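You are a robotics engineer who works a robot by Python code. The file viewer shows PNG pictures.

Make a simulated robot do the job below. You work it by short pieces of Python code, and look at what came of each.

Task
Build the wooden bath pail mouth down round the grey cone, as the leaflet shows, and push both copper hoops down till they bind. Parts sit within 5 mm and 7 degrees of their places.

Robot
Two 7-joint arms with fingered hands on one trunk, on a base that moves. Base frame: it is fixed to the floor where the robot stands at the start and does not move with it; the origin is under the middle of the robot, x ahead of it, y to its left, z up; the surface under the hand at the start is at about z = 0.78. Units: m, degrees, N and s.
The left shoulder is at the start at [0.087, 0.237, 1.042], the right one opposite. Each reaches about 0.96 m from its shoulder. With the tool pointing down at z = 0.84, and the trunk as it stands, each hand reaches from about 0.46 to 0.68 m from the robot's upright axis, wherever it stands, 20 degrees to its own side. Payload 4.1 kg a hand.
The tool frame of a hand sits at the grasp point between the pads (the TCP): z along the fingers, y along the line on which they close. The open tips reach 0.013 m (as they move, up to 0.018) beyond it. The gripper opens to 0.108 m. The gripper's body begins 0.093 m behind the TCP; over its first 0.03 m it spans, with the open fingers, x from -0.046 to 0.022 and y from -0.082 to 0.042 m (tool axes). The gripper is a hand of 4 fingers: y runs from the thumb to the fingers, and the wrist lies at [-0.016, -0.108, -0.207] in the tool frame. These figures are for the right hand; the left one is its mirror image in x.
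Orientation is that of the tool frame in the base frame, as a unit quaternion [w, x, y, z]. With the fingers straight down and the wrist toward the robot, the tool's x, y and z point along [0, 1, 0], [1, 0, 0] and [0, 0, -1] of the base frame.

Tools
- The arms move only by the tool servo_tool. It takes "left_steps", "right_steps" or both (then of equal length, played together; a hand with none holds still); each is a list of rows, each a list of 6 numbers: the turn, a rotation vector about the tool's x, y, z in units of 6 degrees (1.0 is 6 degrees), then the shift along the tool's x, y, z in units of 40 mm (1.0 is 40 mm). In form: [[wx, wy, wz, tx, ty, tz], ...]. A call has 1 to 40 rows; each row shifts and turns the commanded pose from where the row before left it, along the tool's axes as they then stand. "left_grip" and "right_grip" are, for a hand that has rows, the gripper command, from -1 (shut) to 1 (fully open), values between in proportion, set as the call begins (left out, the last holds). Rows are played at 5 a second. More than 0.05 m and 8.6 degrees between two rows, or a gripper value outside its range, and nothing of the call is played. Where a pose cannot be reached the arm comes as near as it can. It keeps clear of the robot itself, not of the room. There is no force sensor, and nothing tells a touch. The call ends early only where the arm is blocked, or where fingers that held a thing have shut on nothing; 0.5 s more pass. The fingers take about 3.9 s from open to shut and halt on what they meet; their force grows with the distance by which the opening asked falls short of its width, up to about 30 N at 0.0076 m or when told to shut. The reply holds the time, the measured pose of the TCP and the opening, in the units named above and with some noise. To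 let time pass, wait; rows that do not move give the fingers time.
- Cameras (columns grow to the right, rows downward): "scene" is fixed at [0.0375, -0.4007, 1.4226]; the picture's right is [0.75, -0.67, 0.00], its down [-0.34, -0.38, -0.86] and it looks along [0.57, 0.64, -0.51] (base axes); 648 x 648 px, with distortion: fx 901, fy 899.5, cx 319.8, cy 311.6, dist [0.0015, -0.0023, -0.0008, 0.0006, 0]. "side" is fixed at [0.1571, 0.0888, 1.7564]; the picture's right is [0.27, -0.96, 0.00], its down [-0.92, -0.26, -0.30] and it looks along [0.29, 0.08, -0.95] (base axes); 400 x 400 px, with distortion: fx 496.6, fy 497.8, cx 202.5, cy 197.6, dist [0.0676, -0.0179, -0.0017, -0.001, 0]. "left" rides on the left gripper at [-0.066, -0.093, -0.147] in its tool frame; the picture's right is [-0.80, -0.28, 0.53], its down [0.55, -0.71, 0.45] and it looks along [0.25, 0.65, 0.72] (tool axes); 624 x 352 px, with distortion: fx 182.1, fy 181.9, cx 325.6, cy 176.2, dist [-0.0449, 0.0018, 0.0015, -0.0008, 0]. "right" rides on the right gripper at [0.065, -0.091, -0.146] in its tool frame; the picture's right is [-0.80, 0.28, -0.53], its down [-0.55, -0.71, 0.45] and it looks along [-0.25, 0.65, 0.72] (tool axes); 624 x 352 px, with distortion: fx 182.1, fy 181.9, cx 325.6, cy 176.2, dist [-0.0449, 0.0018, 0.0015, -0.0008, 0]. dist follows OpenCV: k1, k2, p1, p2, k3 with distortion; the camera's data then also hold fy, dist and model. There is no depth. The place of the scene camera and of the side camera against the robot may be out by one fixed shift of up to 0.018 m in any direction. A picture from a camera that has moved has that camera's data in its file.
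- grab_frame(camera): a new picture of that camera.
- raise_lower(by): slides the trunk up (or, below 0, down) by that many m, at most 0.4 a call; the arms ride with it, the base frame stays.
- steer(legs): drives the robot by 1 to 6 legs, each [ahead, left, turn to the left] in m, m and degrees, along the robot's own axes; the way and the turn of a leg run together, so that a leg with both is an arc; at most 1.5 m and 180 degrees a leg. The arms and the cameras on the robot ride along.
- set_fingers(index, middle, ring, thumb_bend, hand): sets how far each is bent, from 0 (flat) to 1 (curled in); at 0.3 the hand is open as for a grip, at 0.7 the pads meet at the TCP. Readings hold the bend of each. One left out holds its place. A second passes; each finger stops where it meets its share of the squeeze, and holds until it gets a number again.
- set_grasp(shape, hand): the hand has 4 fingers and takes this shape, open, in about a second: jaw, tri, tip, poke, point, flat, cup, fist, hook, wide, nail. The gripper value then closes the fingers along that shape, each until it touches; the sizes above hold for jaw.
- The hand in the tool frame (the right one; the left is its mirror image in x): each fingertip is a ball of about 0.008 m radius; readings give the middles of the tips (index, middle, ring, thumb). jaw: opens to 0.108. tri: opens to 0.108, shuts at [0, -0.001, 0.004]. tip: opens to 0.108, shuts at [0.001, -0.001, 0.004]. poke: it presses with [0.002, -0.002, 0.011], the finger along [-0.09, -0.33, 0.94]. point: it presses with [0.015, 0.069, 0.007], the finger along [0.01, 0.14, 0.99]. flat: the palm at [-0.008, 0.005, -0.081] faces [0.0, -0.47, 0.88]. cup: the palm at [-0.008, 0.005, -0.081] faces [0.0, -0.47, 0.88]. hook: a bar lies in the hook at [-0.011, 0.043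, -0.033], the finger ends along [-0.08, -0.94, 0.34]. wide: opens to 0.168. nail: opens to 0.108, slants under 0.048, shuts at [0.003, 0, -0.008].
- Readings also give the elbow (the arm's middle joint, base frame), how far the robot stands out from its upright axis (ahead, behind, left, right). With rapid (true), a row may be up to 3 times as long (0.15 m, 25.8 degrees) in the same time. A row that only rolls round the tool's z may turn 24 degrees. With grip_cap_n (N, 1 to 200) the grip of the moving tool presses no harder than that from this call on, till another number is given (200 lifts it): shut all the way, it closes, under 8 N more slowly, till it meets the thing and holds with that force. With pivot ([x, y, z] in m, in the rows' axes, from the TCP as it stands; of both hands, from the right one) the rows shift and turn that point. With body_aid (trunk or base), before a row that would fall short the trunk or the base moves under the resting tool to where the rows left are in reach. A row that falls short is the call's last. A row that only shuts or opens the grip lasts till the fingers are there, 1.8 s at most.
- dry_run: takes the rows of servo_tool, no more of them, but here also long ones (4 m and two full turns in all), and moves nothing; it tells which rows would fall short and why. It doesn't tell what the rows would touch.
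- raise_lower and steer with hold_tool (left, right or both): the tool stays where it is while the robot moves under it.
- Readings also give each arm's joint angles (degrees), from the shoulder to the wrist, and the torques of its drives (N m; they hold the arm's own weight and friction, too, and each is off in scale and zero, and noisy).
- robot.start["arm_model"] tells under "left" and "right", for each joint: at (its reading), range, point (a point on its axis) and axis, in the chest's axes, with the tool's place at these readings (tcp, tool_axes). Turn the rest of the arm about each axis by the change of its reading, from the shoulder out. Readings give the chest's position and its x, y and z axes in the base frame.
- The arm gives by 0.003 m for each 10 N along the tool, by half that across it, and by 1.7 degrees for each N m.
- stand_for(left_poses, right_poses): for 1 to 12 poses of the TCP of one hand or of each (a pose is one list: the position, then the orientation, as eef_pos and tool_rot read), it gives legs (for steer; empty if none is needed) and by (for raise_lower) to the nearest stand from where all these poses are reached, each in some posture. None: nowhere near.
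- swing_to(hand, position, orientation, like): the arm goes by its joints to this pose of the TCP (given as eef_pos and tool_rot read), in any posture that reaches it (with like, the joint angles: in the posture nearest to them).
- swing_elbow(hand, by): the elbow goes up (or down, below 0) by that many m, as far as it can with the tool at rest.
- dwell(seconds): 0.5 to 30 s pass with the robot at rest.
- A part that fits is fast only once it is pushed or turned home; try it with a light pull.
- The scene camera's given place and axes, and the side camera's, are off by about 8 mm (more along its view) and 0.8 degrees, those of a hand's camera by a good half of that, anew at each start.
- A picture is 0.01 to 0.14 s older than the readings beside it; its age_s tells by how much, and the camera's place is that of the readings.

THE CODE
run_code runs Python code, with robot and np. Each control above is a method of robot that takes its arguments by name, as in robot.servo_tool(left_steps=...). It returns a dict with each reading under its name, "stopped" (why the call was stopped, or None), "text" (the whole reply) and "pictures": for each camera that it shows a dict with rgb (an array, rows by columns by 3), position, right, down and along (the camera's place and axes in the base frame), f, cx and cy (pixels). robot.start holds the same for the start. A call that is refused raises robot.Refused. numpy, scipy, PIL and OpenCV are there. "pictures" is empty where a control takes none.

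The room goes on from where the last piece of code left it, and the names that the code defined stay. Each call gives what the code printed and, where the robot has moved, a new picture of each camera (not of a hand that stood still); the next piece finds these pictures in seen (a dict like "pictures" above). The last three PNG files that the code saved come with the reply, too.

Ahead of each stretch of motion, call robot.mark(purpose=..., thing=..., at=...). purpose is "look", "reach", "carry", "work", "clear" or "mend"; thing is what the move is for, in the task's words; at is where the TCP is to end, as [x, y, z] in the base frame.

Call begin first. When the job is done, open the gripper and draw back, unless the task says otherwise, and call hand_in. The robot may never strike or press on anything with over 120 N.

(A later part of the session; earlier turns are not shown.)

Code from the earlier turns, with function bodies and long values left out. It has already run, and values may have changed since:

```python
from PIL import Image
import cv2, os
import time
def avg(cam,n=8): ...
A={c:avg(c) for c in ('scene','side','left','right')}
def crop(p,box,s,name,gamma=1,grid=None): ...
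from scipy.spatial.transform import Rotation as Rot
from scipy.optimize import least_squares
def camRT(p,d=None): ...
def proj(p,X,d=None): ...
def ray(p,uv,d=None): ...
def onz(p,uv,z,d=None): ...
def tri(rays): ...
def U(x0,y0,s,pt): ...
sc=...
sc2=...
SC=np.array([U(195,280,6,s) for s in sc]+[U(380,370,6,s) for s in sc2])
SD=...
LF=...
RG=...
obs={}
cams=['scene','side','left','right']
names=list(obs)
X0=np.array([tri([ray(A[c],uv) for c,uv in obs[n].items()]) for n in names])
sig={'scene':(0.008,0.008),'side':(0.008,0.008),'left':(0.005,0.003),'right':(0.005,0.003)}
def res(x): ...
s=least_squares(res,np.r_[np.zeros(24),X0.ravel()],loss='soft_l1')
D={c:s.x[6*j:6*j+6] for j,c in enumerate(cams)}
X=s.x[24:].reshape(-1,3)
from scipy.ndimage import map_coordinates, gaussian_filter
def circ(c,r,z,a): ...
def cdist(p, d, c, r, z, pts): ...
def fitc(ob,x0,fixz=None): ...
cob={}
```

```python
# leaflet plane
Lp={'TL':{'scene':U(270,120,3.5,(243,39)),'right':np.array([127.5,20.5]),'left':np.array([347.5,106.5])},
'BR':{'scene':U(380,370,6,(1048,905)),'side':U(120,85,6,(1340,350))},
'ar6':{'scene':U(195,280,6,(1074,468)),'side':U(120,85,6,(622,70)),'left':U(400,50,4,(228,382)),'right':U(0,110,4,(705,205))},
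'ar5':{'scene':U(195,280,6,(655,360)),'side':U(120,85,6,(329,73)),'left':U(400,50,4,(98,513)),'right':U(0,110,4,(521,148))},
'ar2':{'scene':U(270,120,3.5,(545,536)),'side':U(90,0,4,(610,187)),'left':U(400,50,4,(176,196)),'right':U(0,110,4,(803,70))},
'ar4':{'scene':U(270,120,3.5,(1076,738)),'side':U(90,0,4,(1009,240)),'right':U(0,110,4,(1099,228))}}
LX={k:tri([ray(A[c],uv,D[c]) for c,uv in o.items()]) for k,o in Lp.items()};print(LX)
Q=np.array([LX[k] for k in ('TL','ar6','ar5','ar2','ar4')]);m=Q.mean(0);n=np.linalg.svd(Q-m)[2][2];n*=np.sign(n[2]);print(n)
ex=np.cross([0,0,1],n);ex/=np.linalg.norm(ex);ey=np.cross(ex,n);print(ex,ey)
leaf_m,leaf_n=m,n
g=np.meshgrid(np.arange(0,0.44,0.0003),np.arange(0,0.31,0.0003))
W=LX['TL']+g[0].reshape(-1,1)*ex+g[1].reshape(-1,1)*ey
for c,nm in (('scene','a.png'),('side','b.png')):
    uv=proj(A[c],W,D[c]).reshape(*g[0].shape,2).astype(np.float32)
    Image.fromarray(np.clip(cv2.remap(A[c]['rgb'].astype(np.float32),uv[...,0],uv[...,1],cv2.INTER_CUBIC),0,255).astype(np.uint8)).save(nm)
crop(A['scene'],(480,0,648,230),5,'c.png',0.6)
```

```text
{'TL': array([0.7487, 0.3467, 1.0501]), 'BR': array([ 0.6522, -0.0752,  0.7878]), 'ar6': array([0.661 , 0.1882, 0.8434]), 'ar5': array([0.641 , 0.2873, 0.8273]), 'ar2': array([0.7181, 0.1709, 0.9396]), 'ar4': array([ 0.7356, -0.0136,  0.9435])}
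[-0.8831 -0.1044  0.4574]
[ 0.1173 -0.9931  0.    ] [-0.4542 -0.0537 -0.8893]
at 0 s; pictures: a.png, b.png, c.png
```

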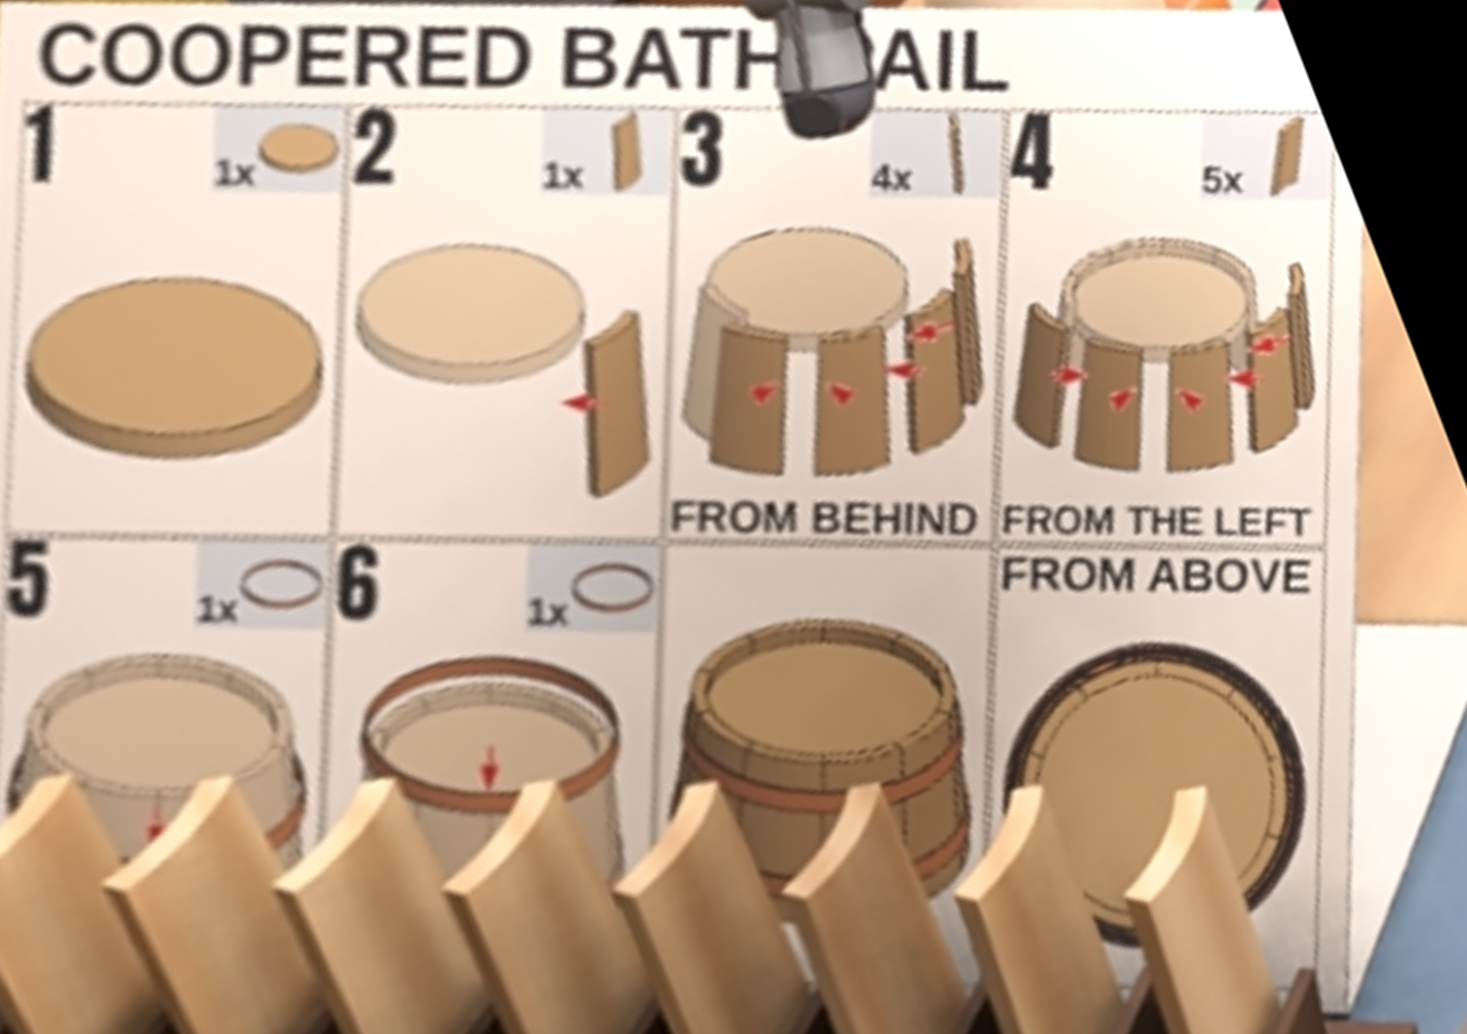

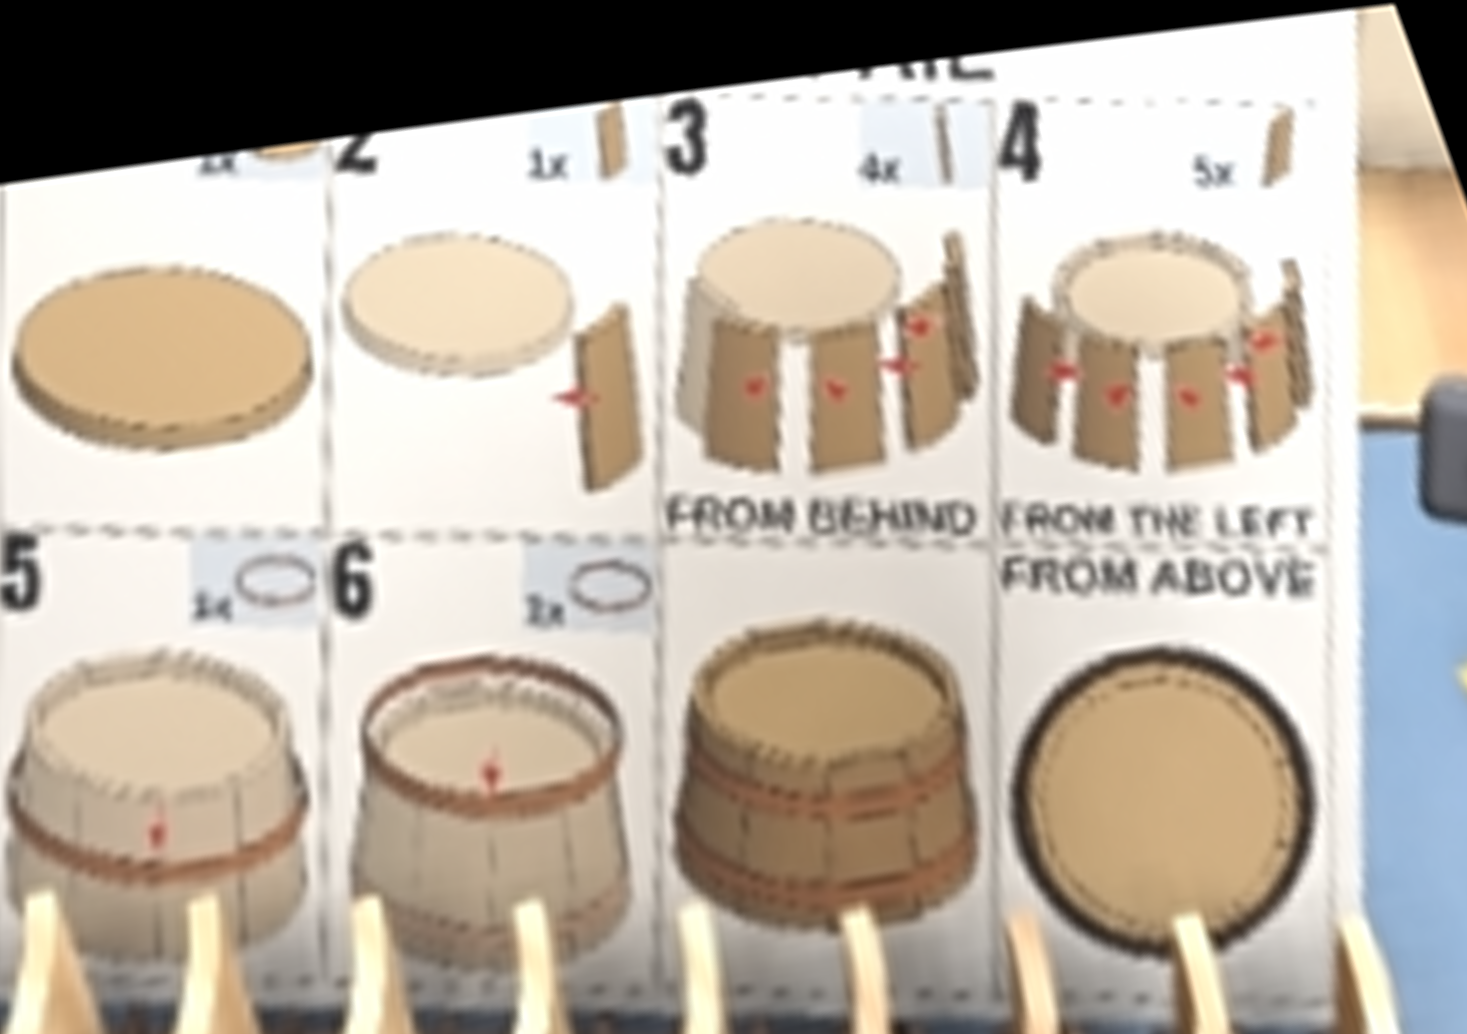

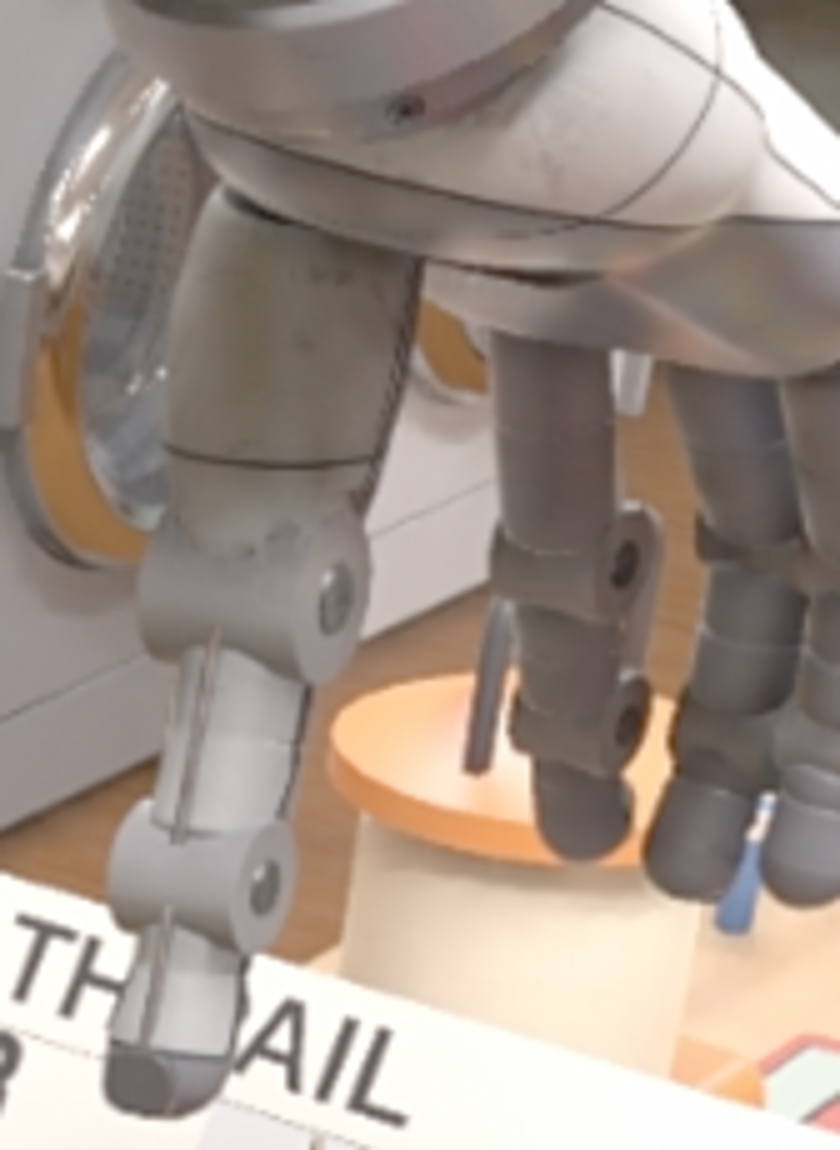

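```python
AM=robot.start['arm_model']
def rv(a,t):
    a=np.asarray(a,float);a=a/np.linalg.norm(a);K=np.array([[0,-a[2],a[1]],[a[2],0,-a[0]],[-a[1],a[0],0]]);t=np.radians(t)
    return np.eye(3)+np.sin(t)*K+(1-np.cos(t))*K@K
def fk(h,q):
    m=AM[h];R=np.eye(3);t=np.zeros(3);ps=[];ax=[]
    for i in range(7):
        p=np.array(m['point'][i]);a=np.array(m['axis'][i]);ps.append(R@p+t);ax.append(R@a)
        Ri=rv(a,q[i]-m['at'][i]);t=t+R@(p-Ri@p);R=R@Ri
    return R@np.array(m['tcp'])+t,R@np.array(m['tool_axes']).T,np.array(ps),np.array(ax)
def Rdown(yaw):
    y=np.array([np.cos(np.radians(yaw)),np.sin(np.radians(yaw)),0]);z=np.array([0,0,-1.]);return np.c_[np.cross(y,z),y,z]
def ik(h,p,R,q0,it=60,cen=0.3):
    q=np.array(q0,float);rg=np.array(AM[h]['range']);mid=rg.mean(1);half=(rg[:,1]-rg[:,0])/2
    for k in range(it):
        x,Rq,ps,ax=fk(h,q);e=np.r_[p-x,0.3*Rot.from_matrix(R@Rq.T).as_rotvec()]
        J=np.r_[np.cross(ax,x-ps).T,0.3*ax.T]
        Ji=J.T@np.linalg.inv(J@J.T+1e-5*np.eye(6));u=(q-mid)/half
        dq=Ji@e+(np.eye(7)-Ji@J)@(-cen*u**5)*(k<it-8)
        dq*=min(1,0.2/np.abs(dq).max());q=np.clip(q+np.degrees(dq),rg[:,0]+2,rg[:,1]-2)
    return q,np.linalg.norm(e)
ch=np.array([0.0037,0.0012,1.0332])
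for dz in (0,0.2,0.35):
  for h in ('right','left'):
    for nm,p in (('rack9',[0.60,-0.057,0.89]),('rack5',[0.585,0.12,0.89]),('rack0',[0.563,0.343,0.89]),('cone',[0.439,-0.015,0.89])):
        p=np.array(p)-ch-[0,0,dz];q=AM[h]['at'];x0=fk(h,q)[0]
        for s_ in np.linspace(0,1,6): q,e=ik(h,x0+(p-x0)*s_,Rdown(0),q,25)
        out=[]
        for sg in (-1,1):
            qq=q;last=None
            for yaw in range(0,280,10):
                qq,e=ik(h,p,Rdown(sg*yaw),qq,25)
                if e>1e-3:break
                last=sg*yaw
            out.append(last)
        print(dz,h,nm,out,q.round())
```

```text
0 right rack9 [-270, 50] [ 106.   50.  -92.  106. -108.   68.  -96.]
0 right rack5 [-100, 60] [ 114.   25.  -94.   88. -101.   70.  -88.]
0 right rack0 [-20, 60] [ 119.  -10.  -91.   42.  -93.   73. -101.]
0 right cone [-270, 70] [ 118.   42.  -93.  128. -105.   76.  -66.]
0 left rack9 [-180, 100] [102.  35. -90. 116.  62. -80. 108.]
0 left rack5 [-240, 100] [ 89.  61. -83. 133.  56. -80.  97.]
0 left rack0 [-220, 100] [ 52.  89. -49. 135.  61. -68.  67.]
0 left cone [None, None] [109.  40. -92. 142.  65. -87. 132.]
0.2 right rack9 [-270, 50] [  89.   40.  -99.  103. -131.   64.  -82.]
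0.2 right rack5 [-110, 60] [  99.   14. -103.   84. -120.   64.  -75.]
0.2 right rack0 [0, 60] [  99.  -21.  -96.   33. -109.   65.  -96.]
0.2 right cone [-270, 170] [  99.   25. -107.  124. -133.   78.  -48.]
0.2 left rack9 [-240, 80] [ 72.  26. -89. 107.  34. -84. 105.]
0.2 left rack5 [-250, 70] [ 56.  49. -79. 123.  26. -81.  92.]
0.2 left rack0 [-230, 90] [ 28.  74. -52. 126.  30. -61.  69.]
0.2 left cone [-270, 30] [  70.   29.  -99.  135.   27. -102.  124.]
0.35 right rack9 [-270, 120] [  76.   30. -104.   90. -145.   57.  -76.]
0.35 right rack5 [-70, 60] [  84.    5. -109.   69. -131.   58.  -73.]
0.35 right rack0 [None, None] [  77.  -21.  -96.    6. -124.   53. -104.]
0.35 right cone [-270, 150] [  83.   17. -116.  110. -148.   76.  -46.]
0.35 left rack9 [-150, 90] [ 50.  17. -83.  88.  13. -76.  93.]
0.35 left rack5 [-240, 100] [ 36.  38. -73. 105.   8. -71.  83.]
0.35 left rack0 [-220, 200] [ 18.  59. -54. 108.  14. -51.  67.]
0.35 left cone [-270, 60] [ 32.  22. -84. 113.  -4. -94.  93.]
at 0 s; pictures: none, as the robot has not moved
```

```python
def q2R(q): return Rot.from_quat([q[1],q[2],q[3],q[0]]).as_matrix()
def R2q(R): 
    q=Rot.from_matrix(R).as_quat();return [q[3],q[0],q[1],q[2]]
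S=robot.start
def pose(h,s=None):
    s=s or S;return np.array(s[h+'_eef_pos'],float),q2R(s[h+'_tool_rot'])
def torows(p0,R0,poses):
    rows=[]
    for p,R in poses:
        rows.append(list(np.r_[np.degrees(Rot.from_matrix(R0.T@R).as_rotvec())/6,R0.T@(np.array(p)-p0)/0.04].astype(float)));p0,R0=np.array(p),R
    return rows
beta=5.6;C=np.array([0.4388,-0.0149])
def rackp(i): return (X[2*i]+X[2*i+1])/2
def er(a): return np.array([np.cos(np.radians(a)),np.sin(np.radians(a)),0])
def test(h,i,gy,dl,dz=0):
    o=np.array([0,0,dz]);p=rackp(i)-o;th=beta-90+dl;c=np.r_[C,0.895]+0.07*er(th)-o;up=np.array([0,0,0.12])
    ps=[(p+up,Rdown(gy)),(p,Rdown(gy)),(p+up,Rdown(gy)),((p+c)/2+up,Rdown(gy+dl/2)),(c+up,Rdown(gy+dl)),(c,Rdown(gy+dl))]
    return robot.dry_run(**{h+'_steps':torows(*pose(h),ps)})
t=time.time();r=test('left',0,-84.4,0);print(r,time.time()-t)
for dl in (36,72,108,144,180,-36,-72,-108,-144,-180): print(dl,test('left',4,-84.4,dl)['text'])
```

```text
{'stopped': None, 'text': 'every row is in reach\nleft fingertips at the last pose, as now bent (base frame): [[0.442, -0.146, 0.89], [0.461, -0.145, 0.89], [0.479, -0.143, 0.894], [0.446, -0.023, 0.892]]', 'every row is in reach': '', 'left fingertips at the last pose, as now bent (base frame)': [[0.442, -0.146, 0.89], [0.461, -0.145, 0.89], [0.479, -0.143, 0.894], [0.446, -0.023, 0.892]], 'pictures': {}} 0.40778636932373047
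36 every row is in reach
left fingertips at the last pose, as now bent (base frame): [[0.518, -0.118, 0.89], [0.533, -0.107, 0.89], [0.546, -0.095, 0.894], [0.449, -0.017, 0.892]]
72 every row is in reach
left fingertips at the last pose, as now bent (base frame): [[0.564, -0.051, 0.89], [0.569, -0.033, 0.89], [0.573, -0.015, 0.894], [0.448, -0.01, 0.892]]
108 every row is in reach
left fingertips at the last pose, as now bent (base frame): [[0.561, 0.03, 0.89], [0.555, 0.048, 0.89], [0.547, 0.064, 0.894], [0.443, -0.004, 0.892]]
144 every row is in reach
left fingertips at the last pose, as now bent (base frame): [[0.512, 0.094, 0.89], [0.496, 0.104, 0.89], [0.48, 0.114, 0.894], [0.436, -0.003, 0.892]]
180 every row is in reach
left fingertips at the last pose, as now bent (base frame): [[0.434, 0.117, 0.89], [0.415, 0.116, 0.89], [0.397, 0.114, 0.894], [0.43, -0.006, 0.892]]
-36 every row is in reach
left fingertips at the last pose, as now bent (base frame): [[0.364, -0.123, 0.89], [0.38, -0.133, 0.89], [0.395, -0.143, 0.894], [0.439, -0.026, 0.892]]
-72 every row is in reach
left fingertips at the last pose, as now bent (base frame): [[0.314, -0.059, 0.89], [0.321, -0.077, 0.89], [0.328, -0.093, 0.894], [0.432, -0.025, 0.892]]
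-108 left hand would fall short: row 5, 6 (row 5: the arm would meet the other arm; short by 0.018 m and 7.0 degrees; another posture of the arm reaches the last pose; with body_aid the robot looks for a place from which the rows are in reach)
left fingertips at the last pose, as now bent (base frame): [[0.312, 0.022, 0.89], [0.307, 0.004, 0.89], [0.303, -0.014, 0.894], [0.427, -0.019, 0.892]]
-144 left hand would fall short: row 5, 6 (row 5: the arm would meet the other arm; short by 0.024 m and 15.0 degrees; another posture of the arm reaches the last pose; with body_aid the robot looks for a place from which the rows are in reach)
left fingertips at the last pose, as now bent (base frame): [[0.357, 0.09, 0.89], [0.343, 0.078, 0.89], [0.329, 0.066, 0.894], [0.427, -0.012, 0.892]]
-180 left hand would fall short: row 5, 6 (row 5: the arm would meet the other arm; short by 0.032 m and 31.0 degrees; another posture of the arm reaches the last pose; with body_aid the robot looks for a place from which the rows are in reach)
left fingertips at the last pose, as now bent (base frame): [[0.434, 0.117, 0.89], [0.415, 0.116, 0.89], [0.397, 0.114, 0.894], [0.43, -0.006, 0.892]]
at 0 s; pictures: scene, side
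```

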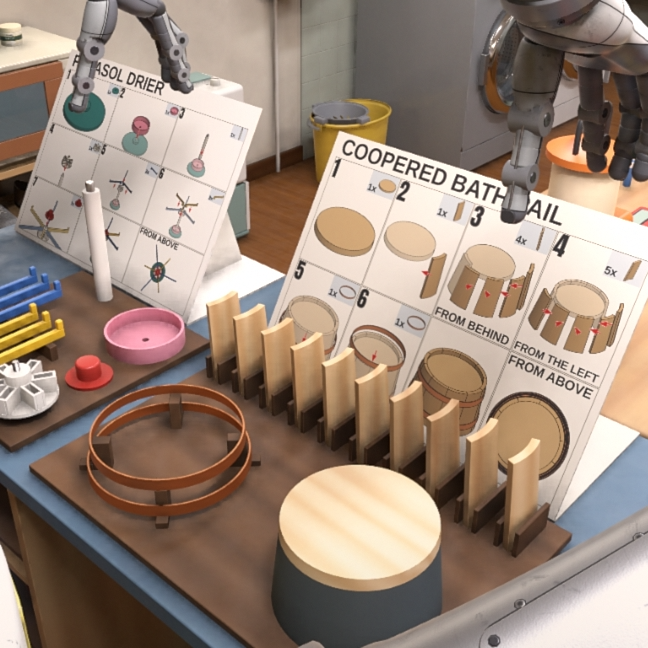

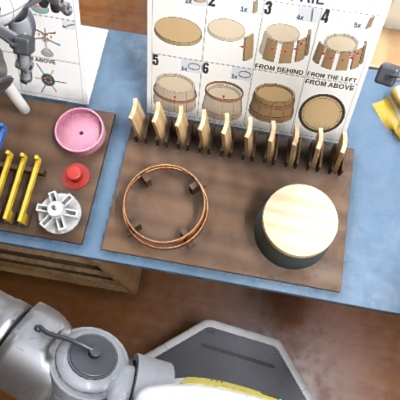

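```python
from PIL import ImageDraw
G=dict(rt=0.0695,th=0.008,k=0.1,a=17.8,H=0.10)
def spt(g,side,phi,d):
    # stave frame: origin top middle, x outward, z up (final pose); side -1 inner, +1 outer; phi in -1..1; d depth below top
    side,phi,d=np.broadcast_arrays(np.atleast_1d(side).astype(float),np.atleast_1d(phi).astype(float),np.atleast_1d(d).astype(float))
    r=g['rt']+side*g['th']/2+g['k']*d;f=np.radians(g['a'])*phi
    return np.c_[r*np.cos(f)-g['rt'],r*np.sin(f),-d]
def sedges(g):
    E=[];ph=np.linspace(-0.85,0.85,9);dd=np.linspace(0.05,0.95,16)*g['H']
    for sd in (-1,1):
        for d in (0,g['H']): E.append((spt(g,sd,ph,d),spt(g,sd,ph+0.01,d)))
        for f in (-1,1): E.append((spt(g,sd,f,dd),spt(g,sd,f,dd+1e-4)))
    ss=np.array([-0.35,0.35])
    for f in (-1,1):
        for d in (0,g['H']): E.append((spt(g,ss,f,d),spt(g,ss+0.02,f,d)))
    return np.vstack([e[0] for e in E]),np.vstack([e[1] for e in E])
def quads(a,b):
    return [t for i in range(len(a)-1) for t in ((a[i],a[i+1],b[i+1]),(a[i],b[i+1],b[i]))]
def smesh(g):
    ph=np.linspace(-1,1,9);it,ot,ib,ob=spt(g,-1,ph,0),spt(g,1,ph,0),spt(g,-1,ph,g['H']),spt(g,1,ph,g['H'])
    T=quads(it,ot)+quads(ib,ob)+quads(it,ib)+quads(ot,ob)
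    for j in (0,-1):T+=quads([it[j],ot[j]],[ib[j],ob[j]])
    return np.array(T)
def cmesh(c,r0,z0,r1,z1,cap=True):
    a=np.arange(0,361,6);b,t=circ(c,r0,z0,a),circ(c,r1,z1,a)
    return np.array(quads(b,t)+(quads(t,circ(c,0,z1,a))[::2] if cap else []))
def visible(o,Pts,T,eps=0.0025):
    d=Pts-o;L=np.linalg.norm(d,axis=1);d=d/L[:,None]
    e1=T[:,1]-T[:,0];e2=T[:,2]-T[:,0];s=o-T[:,0];q=np.cross(s,e1)
    a=d@np.cross(e2,e1).T;a[np.abs(a)<1e-14]=1e-14
    u=(d@np.cross(e2,s).T)/a;v=(d@q.T)/a;t=(e2*q).sum(1)[None]/a
    return ~((u>=0)&(v>=0)&(u+v<=1)&(t>0)&(t<L[:,None]-eps)).any(1)
def Rst(yaw,pitch=0,roll=0): return rv([0,0,1],yaw)@rv([0,1,0],pitch)@rv([1,0,0],roll)
def measure(p,d,P0,P1,w=1.5,ridge=None,thr=6):
    u=proj(p,P0,d);t=proj(p,P1,d)-u;t/=np.linalg.norm(t,axis=1)[:,None]+1e-12;n=np.c_[t[:,1],-t[:,0]]
    s=np.arange(-w-0.5,w+0.51,0.1)
    if 'co' not in p:
        from scipy.ndimage import spline_filter
        p['co']=[spline_filter(np.asarray(p['rgb'],float)[...,c]) for c in range(3)]
    I=0
    for o in (-0.7,0,0.7):
        xy=u[:,None]+n[:,None]*s[None,:,None]+o*t[:,None]
        I=I+np.stack([map_coordinates(c,[xy[...,1],xy[...,0]],order=3,prefilter=False,mode='nearest') for c in p['co']],-1)/3
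    g=np.linalg.norm(I[:,10:]-I[:,:-10],axis=2);ss=s[5:-5]
    if ridge is not None: g[ridge]=I[ridge][:,5:-5,0]
    j=g.argmax(1);Hh,Ww=p['rgb'].shape[:2]
    ok=(j>0)&(j<len(ss)-1)&(g.max(1)>thr)&(u[:,0]>2)&(u[:,0]<Ww-3)&(u[:,1]>2)&(u[:,1]<Hh-3)
    R_,t_=camRT(p,d);cc=(P0-t_)@R_;ok&=(cc[:,2]>0)&(np.hypot(cc[:,0],cc[:,1])<2.7*cc[:,2])
    return u+n*ss[j][:,None],n,ok,g.max(1)
def show(p,d,sets,box,s,name,gamma=1,rad=1.5):
    box=tuple(int(b) for b in box);im=crop(p,box,s,None,gamma);dr=ImageDraw.Draw(im)
    for Pts,col in sets:
        Pts=np.atleast_2d(Pts)
        if len(Pts)==0: continue
        uv=proj(p,Pts,d) if Pts.shape[1]==3 else Pts
        for x,y in (uv+0.5-np.array(box[:2]))*s:
            if abs(x)<5000 and abs(y)<5000: dr.ellipse([x-rad,y-rad,x+rad,y+rad],fill=col)
    if name: im.save(name)
    return im
# init from scene corners
def f(x):
    g=dict(G,th=x[0],a=x[1]);r=[]
    for i in range(10):
        v=x[2+3*i:5+3*i];W=spt(g,[-1,1,-1,1],[-1,-1,1,1],0)@Rst(v[2],5.7).T+[v[0],v[1],0.891]
        r.append((proj(A['scene'],W,D['scene'])-SC[i]).ravel())
    return np.concatenate(r)
s=least_squares(f,np.r_[0.008,17.8,np.concatenate([[*rackp(i)[:2],-84.4] for i in range(10)])],x_scale='jac');print(s.x[:2],s.x[2:].reshape(-1,3),s.fun.std())
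ST=[np.array([v[0],v[1],0.891,v[2],5.7,0]) for v in s.x[2:].reshape(-1,3)]
def sw(v,Pts): return Pts@Rst(*v[3:6]).T+v[:3]
T=np.vstack([sw(v,smesh(G)) for v in ST]+[cmesh(C,0.0746,0.79,0.0666,0.882)])
E0=np.vstack([sw(v,sedges(G)[0]) for v in ST]);vis=visible(camRT(A['scene'],D['scene'])[1],E0,T)
show(A['scene'],D['scene'],[(E0[vis],'blue')],(380,370,580,570),6,'a.png');show(A['scene'],D['scene'],[(E0[vis],'blue')],(195,280,405,470),6,'b.png')
```

```text
[ 0.0069 18.1882] [[  0.5627   0.3392 -83.9737]
 [  0.5676   0.2953 -83.361 ]
 [  0.572    0.2509 -83.2205]
 [  0.5766   0.2067 -83.8011]
 [  0.5812   0.162  -83.6981]
 [  0.5854   0.1173 -83.6014]
 [  0.5899   0.0729 -83.7502]
 [  0.5944   0.0285 -83.8029]
 [  0.599   -0.0163 -83.4439]
 [  0.6036  -0.0608 -84.3522]] 0.2486506888048062
at 0 s; pictures: a.png, b.png
```

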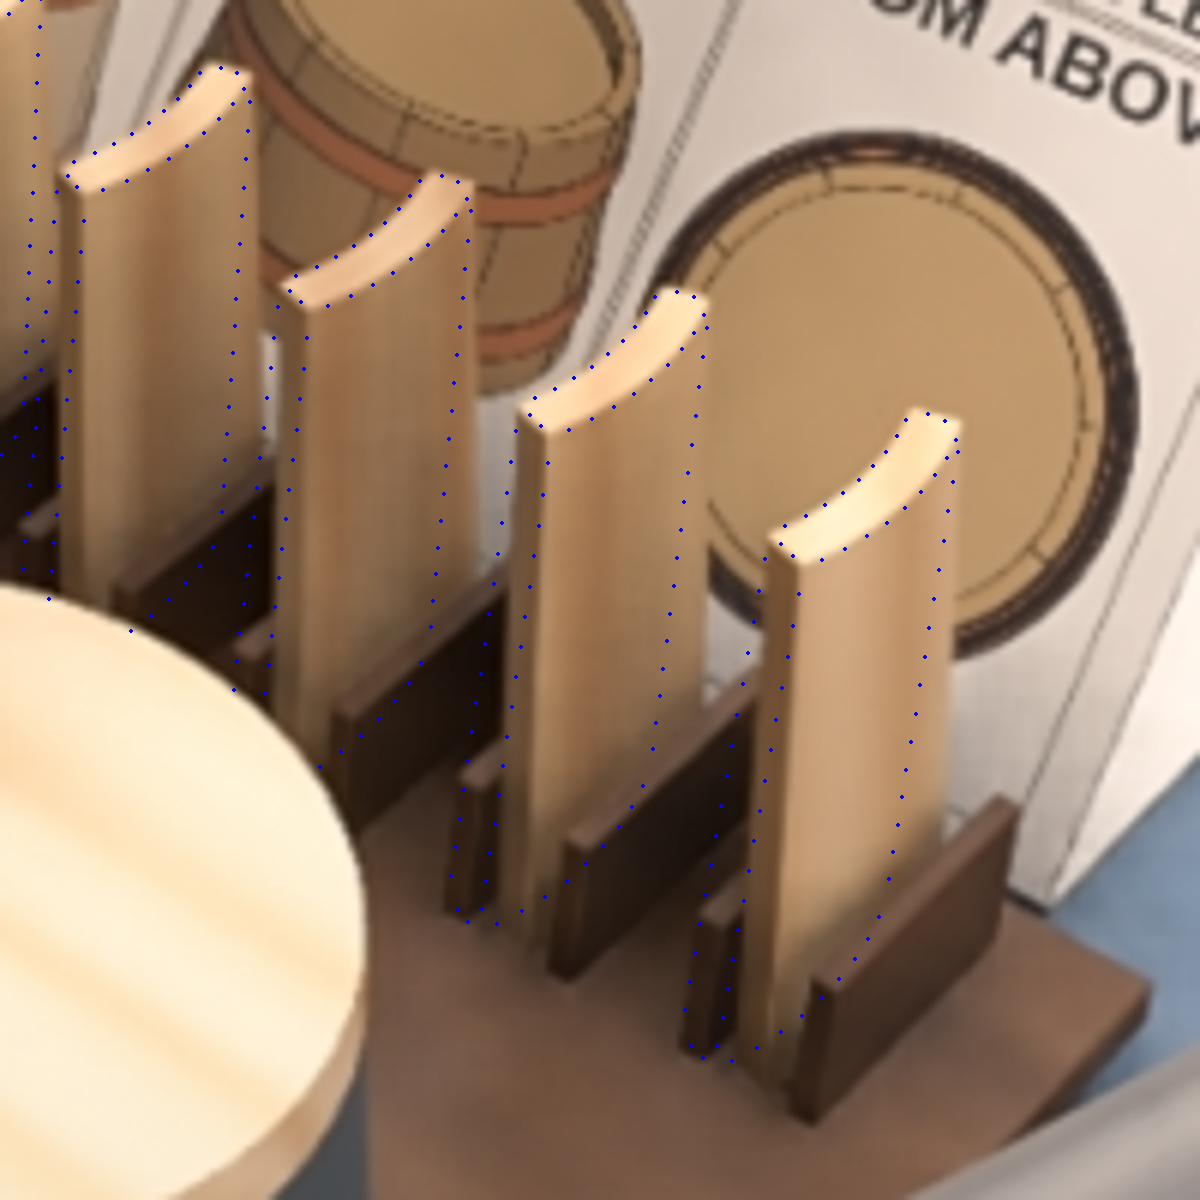

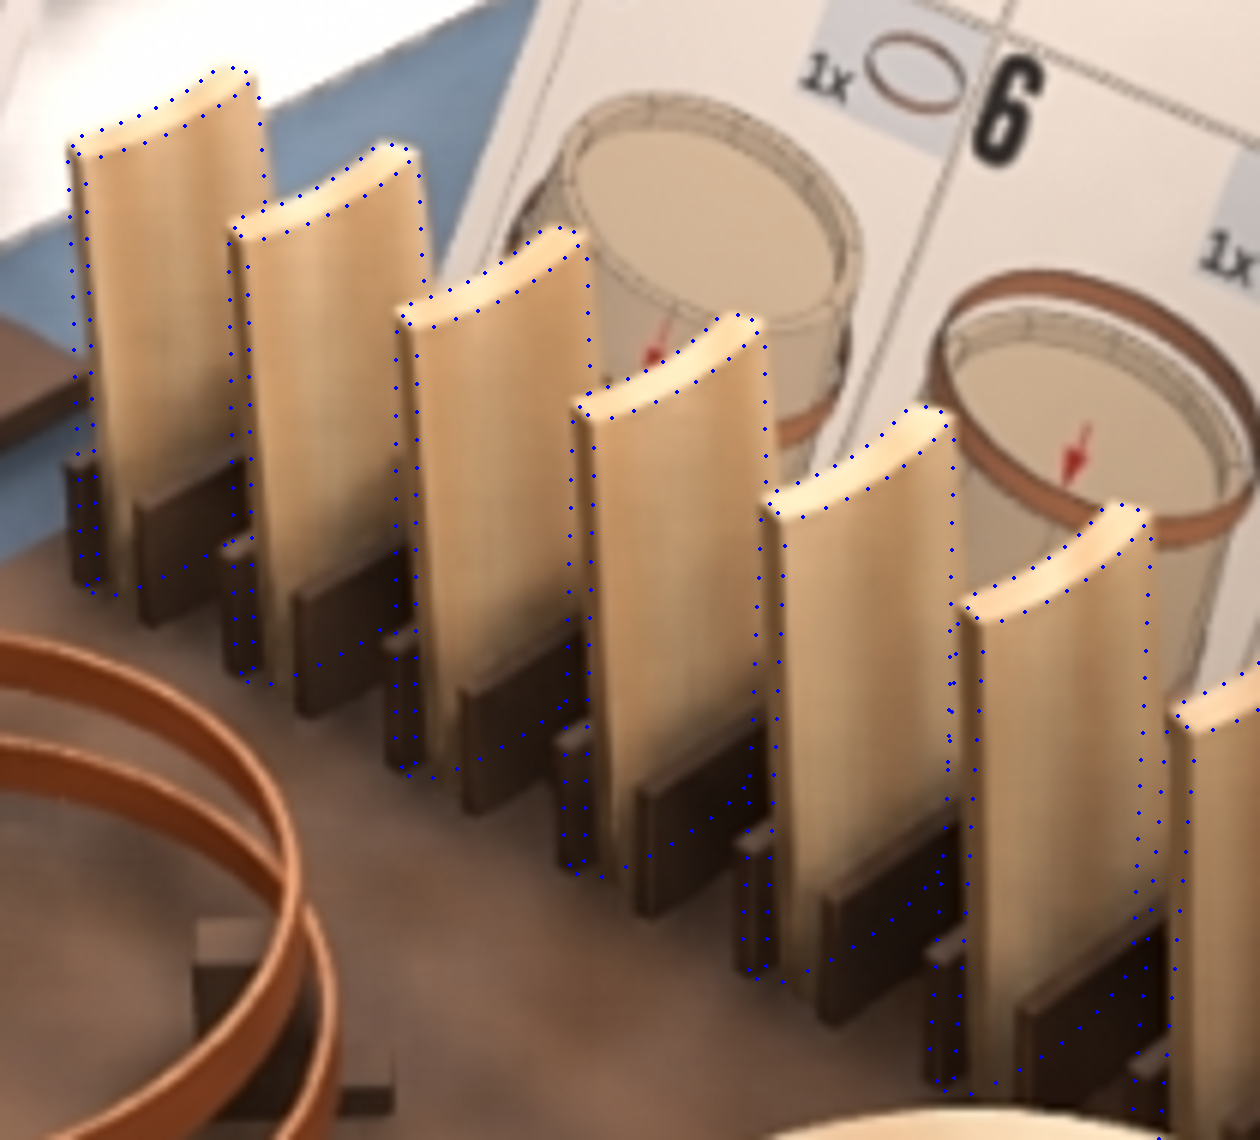

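```python
M=dict(sx=0.5833,sy=0.1396,beta=5.8,pitch=0.0447,zb=0.791,H=0.10,rt=0.0695,th=0.007,k=0.1,a=17.9,sp=0.0,
 cx=0.4388,cy=-0.0149,rd=0.0666,hd=0.091,rdb=0.0675,hdb=0.079,rc=0.0746,
 hx=0.4133,hy=0.2362,rs=0.0769,hs=0.050,rsb=0.079,hsb=0.038,lx=0.4131,ly=0.2358,rl=0.0821,hl=0.0226,rlb=0.084,hlb=0.0106,
 b0=-0.258,b1=0.037,b2=-0.243,b3=0.225,ht=0.002)
def BF(m,P_): return np.atleast_2d(P_)@rv([0,0,1],m['beta']).T+[m['sx'],m['sy'],m['zb']]
def rackv(m,i): return np.r_[BF(m,[0,(4.5-i)*m['pitch'],m['H']])[0],m['beta']-90,m['sp'],0]
ang=np.arange(0,360,4.)
def model(m):
    e0,e1=sedges(m);P0=[];P1=[];tag=[]
    keep=e0[:,2]>-0.72*m['H']
    for i in range(10):
        v=rackv(m,i);P0.append(sw(v,e0[keep]));P1.append(sw(v,e1[keep]));tag+=[f's{i}']*keep.sum()
    for nm,c,r,h in (('dt',(m['cx'],m['cy']),m['rd'],m['hd']),('db',(m['cx'],m['cy']),m['rdb'],m['hdb']),('cb',(m['cx'],m['cy']),m['rc'],0),
        ('hs',(m['hx'],m['hy']),m['rs'],m['hs']),('hl',(m['lx'],m['ly']),m['rl'],m['hl']),
        ('hso',(m['hx'],m['hy']),m['rsb'],m['hsb']),('hlo',(m['lx'],m['ly']),m['rlb'],m['hlb']),
        ('hsi',(m['hx'],m['hy']),m['rsb']-m['ht'],m['hsb']),('hli',(m['lx'],m['ly']),m['rlb']-m['ht'],m['hlb'])):
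        P0.append(circ(c,r,m['zb']+h,ang));P1.append(circ(c,r,m['zb']+h,ang+0.1));tag+=[nm]*len(ang)
    u=np.linspace(0.03,0.97,30)[:,None];cs=np.array([[m['b0'],m['b2'],0],[m['b1'],m['b2'],0],[m['b1'],m['b3'],0],[m['b0'],m['b3'],0]])
    for j,nm in enumerate(('bR','bF','bL','bN')):
        a_,b_=cs[j],cs[(j+1)%4];P0.append(BF(m,a_+(b_-a_)*u));P1.append(BF(m,a_+(b_-a_)*(u+0.001)));tag+=[nm]*len(u)
    return np.vstack(P0),np.vstack(P1),np.array(tag)
def occl(m,inrack,extra=()):
    return np.vstack([sw(rackv(m,i),smesh(m)) for i in inrack]+[cmesh((m['cx'],m['cy']),m['rc']-0.0005,m['zb'],m['rd']-0.0005,m['zb']+m['hd']),cmesh((m['hx'],m['hy']),m['rs']+0.001,m['zb']+m['hsb'],m['rs'],m['zb']+m['hs'],False)]+list(extra))
def collect(V,m,Dd,w):
    p=V['p'];P0,P1,tag=model(m);o=camRT(p,Dd)[1]
    use=visible(o,P0,occl(m,V['rack'],[sw(v,smesh(m)) for v in V.get('placed',[])]),0.004)
    for i in range(10):
        if i not in V['rack']: use&=tag!=f's{i}'
    t=P1-P0;out=np.c_[t[:,1],-t[:,0],0*t[:,0]];out/=np.linalg.norm(out,axis=1)[:,None]+1e-12;vv=o-P0;vv/=np.linalg.norm(vv,axis=1)[:,None];fac=(out*vv).sum(1)
    use&=~(np.isin(tag,['bR','bF','bL','bN'])&(fac>0.03))
    use&=~(np.isin(tag,['hso','hlo','db'])&(fac<0.55));use&=~(np.isin(tag,['hsi','hli'])&(fac>-0.55))
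    use&=~((tag=='dt')&(fac>-0.12)&(fac<0.45));use&=~((tag=='cb')&(fac<0.1))
    for tg in V.get('skip',[]): use&=tag!=tg
    uv,n,ok,g=measure(p,Dd,P0,P1,w,np.isin(tag,['hs','hl']))
    if 'mask' in V:
        ui=np.clip(np.nan_to_num(uv).round(),0,np.array(V['mask'].shape[::-1])-1).astype(int);ok&=V['mask'][ui[:,1],ui[:,0]]==0
    idx=np.where(use&ok)[0];V['m']=(idx,uv[idx],n[idx])
def bundle(Vs,m,Dd,fixed=('ht',),ws=(2,1.2,1.0),extra=None):
    keys=[k for k in m if k not in fixed];sc_=np.array([1 if k in('beta','a','sp') else 0.003 for k in keys]);m00=dict(m)
    def un(x): return dict(m,**dict(zip(keys,x[24:]))),{c:x[6*j:6*j+6] for j,c in enumerate(cams)}
    def f(x):
        mm,dd=un(x);P0,_,_=model(mm);r=[]
        for V in Vs:
            idx,uv,n=V['m'];e=((proj(V['p'],P0[idx],dd[V['c']])-uv)*n).sum(1)/0.25;V['e']=e*0.25
            r.append(0.4*np.sign(e)*np.sqrt(np.log1p(e*e)))
        for c in cams: r+= [dd[c][:3]/sig[c][0],dd[c][3:]/sig[c][1]]
        r.append((x[24:]-[m00[k] for k in keys])/sc_/20)
        if extra: r.append(extra(mm,dd))
        return np.concatenate(r)
    x=np.r_[np.concatenate([Dd[c] for c in cams]),[m[k] for k in keys]]
    for w in ws:
        mm,dd=un(x)
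        for V in Vs: collect(V,mm,dd[V['c']],w)
        s=least_squares(f,x,x_scale=np.r_[np.full(24,0.003),sc_],max_nfev=25);x=s.x
    sd=np.sqrt(np.diag(np.linalg.inv(s.jac.T@s.jac)));f(x)
    print({k:(round(float(v),4),round(float(e),4)) for k,v,e in zip(keys,x[24:],sd[24:])});print(un(x)[1]);print([(V['c'],len(V['e']),round(float(np.median(np.abs(V['e']))),2)) for V in Vs])
    return un(x)
VS=[dict(c=c,p=A[c],rack=list(range(10))) for c in cams]
t=time.time();M1,D1=bundle(VS,M,D);print(time.time()-t)
def showV(V,m,Dd,box,s,name):
    return show(V['p'],Dd[V['c']],[(V['m'][1],'lime'),(model(m)[0][V['m'][0]],'blue')],box,s,name,0.8)
showV(VS[0],M1,D1,(20,280,590,648),3,'a.png');showV(VS[1],M1,D1,(90,90,370,300),5,'b.png');showV(VS[3],M1,D1,(0,110,310,352),4,'c.png')
```

```text
{'sx': (0.5854, 0.0025), 'sy': (0.1422, 0.0021), 'beta': (5.8236, 0.1636), 'pitch': (0.045, 0.0003), 'zb': (0.7866, 0.0044), 'H': (0.0999, 0.0008), 'rt': (0.0652, 0.0017), 'th': (0.0081, 0.0001), 'k': (0.0964, 0.0065), 'a': (19.5088, 0.48), 'sp': (-0.3203, 0.3654), 'cx': (0.4405, 0.0022), 'cy': (-0.0135, 0.0023), 'rd': (0.0674, 0.0005), 'hd': (0.091, 0.0008), 'rdb': (0.0688, 0.0036), 'hdb': (0.0795, 0.0042), 'rc': (0.0758, 0.0006), 'hx': (0.4144, 0.0021), 'hy': (0.2405, 0.0022), 'rs': (0.0777, 0.0006), 'hs': (0.0482, 0.0005), 'rsb': (0.0799, 0.0006), 'hsb': (0.0365, 0.0005), 'lx': (0.4145, 0.0021), 'ly': (0.2405, 0.0022), 'rl': (0.0831, 0.0006), 'hl': (0.0202, 0.0004), 'rlb': (0.0853, 0.0006), 'hlb': (0.0083, 0.0004), 'b0': (-0.2622, 0.0019), 'b1': (0.0377, 0.0005), 'b2': (-0.2449, 0.0018), 'b3': (0.2244, 0.0017)}
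{'scene': array([-0.0002,  0.0081, -0.0061,  0.003 ,  0.0101,  0.004 ]), 'side': array([ 0.0008, -0.0079, -0.006 ,  0.005 , -0.0029,  0.01  ]), 'left': array([-0.0077, -0.0071,  0.0005, -0.0004,  0.0005,  0.0054]), 'right': array([-0.0052, -0.0031,  0.0062,  0.0031,  0.0007, -0.0073])}
[('scene', 897, 0.1), ('side', 814, 0.11), ('left', 737, 0.1), ('right', 742, 0.1)]
8.10855746269226
at 0 s; pictures: a.png, b.png, c.png
```

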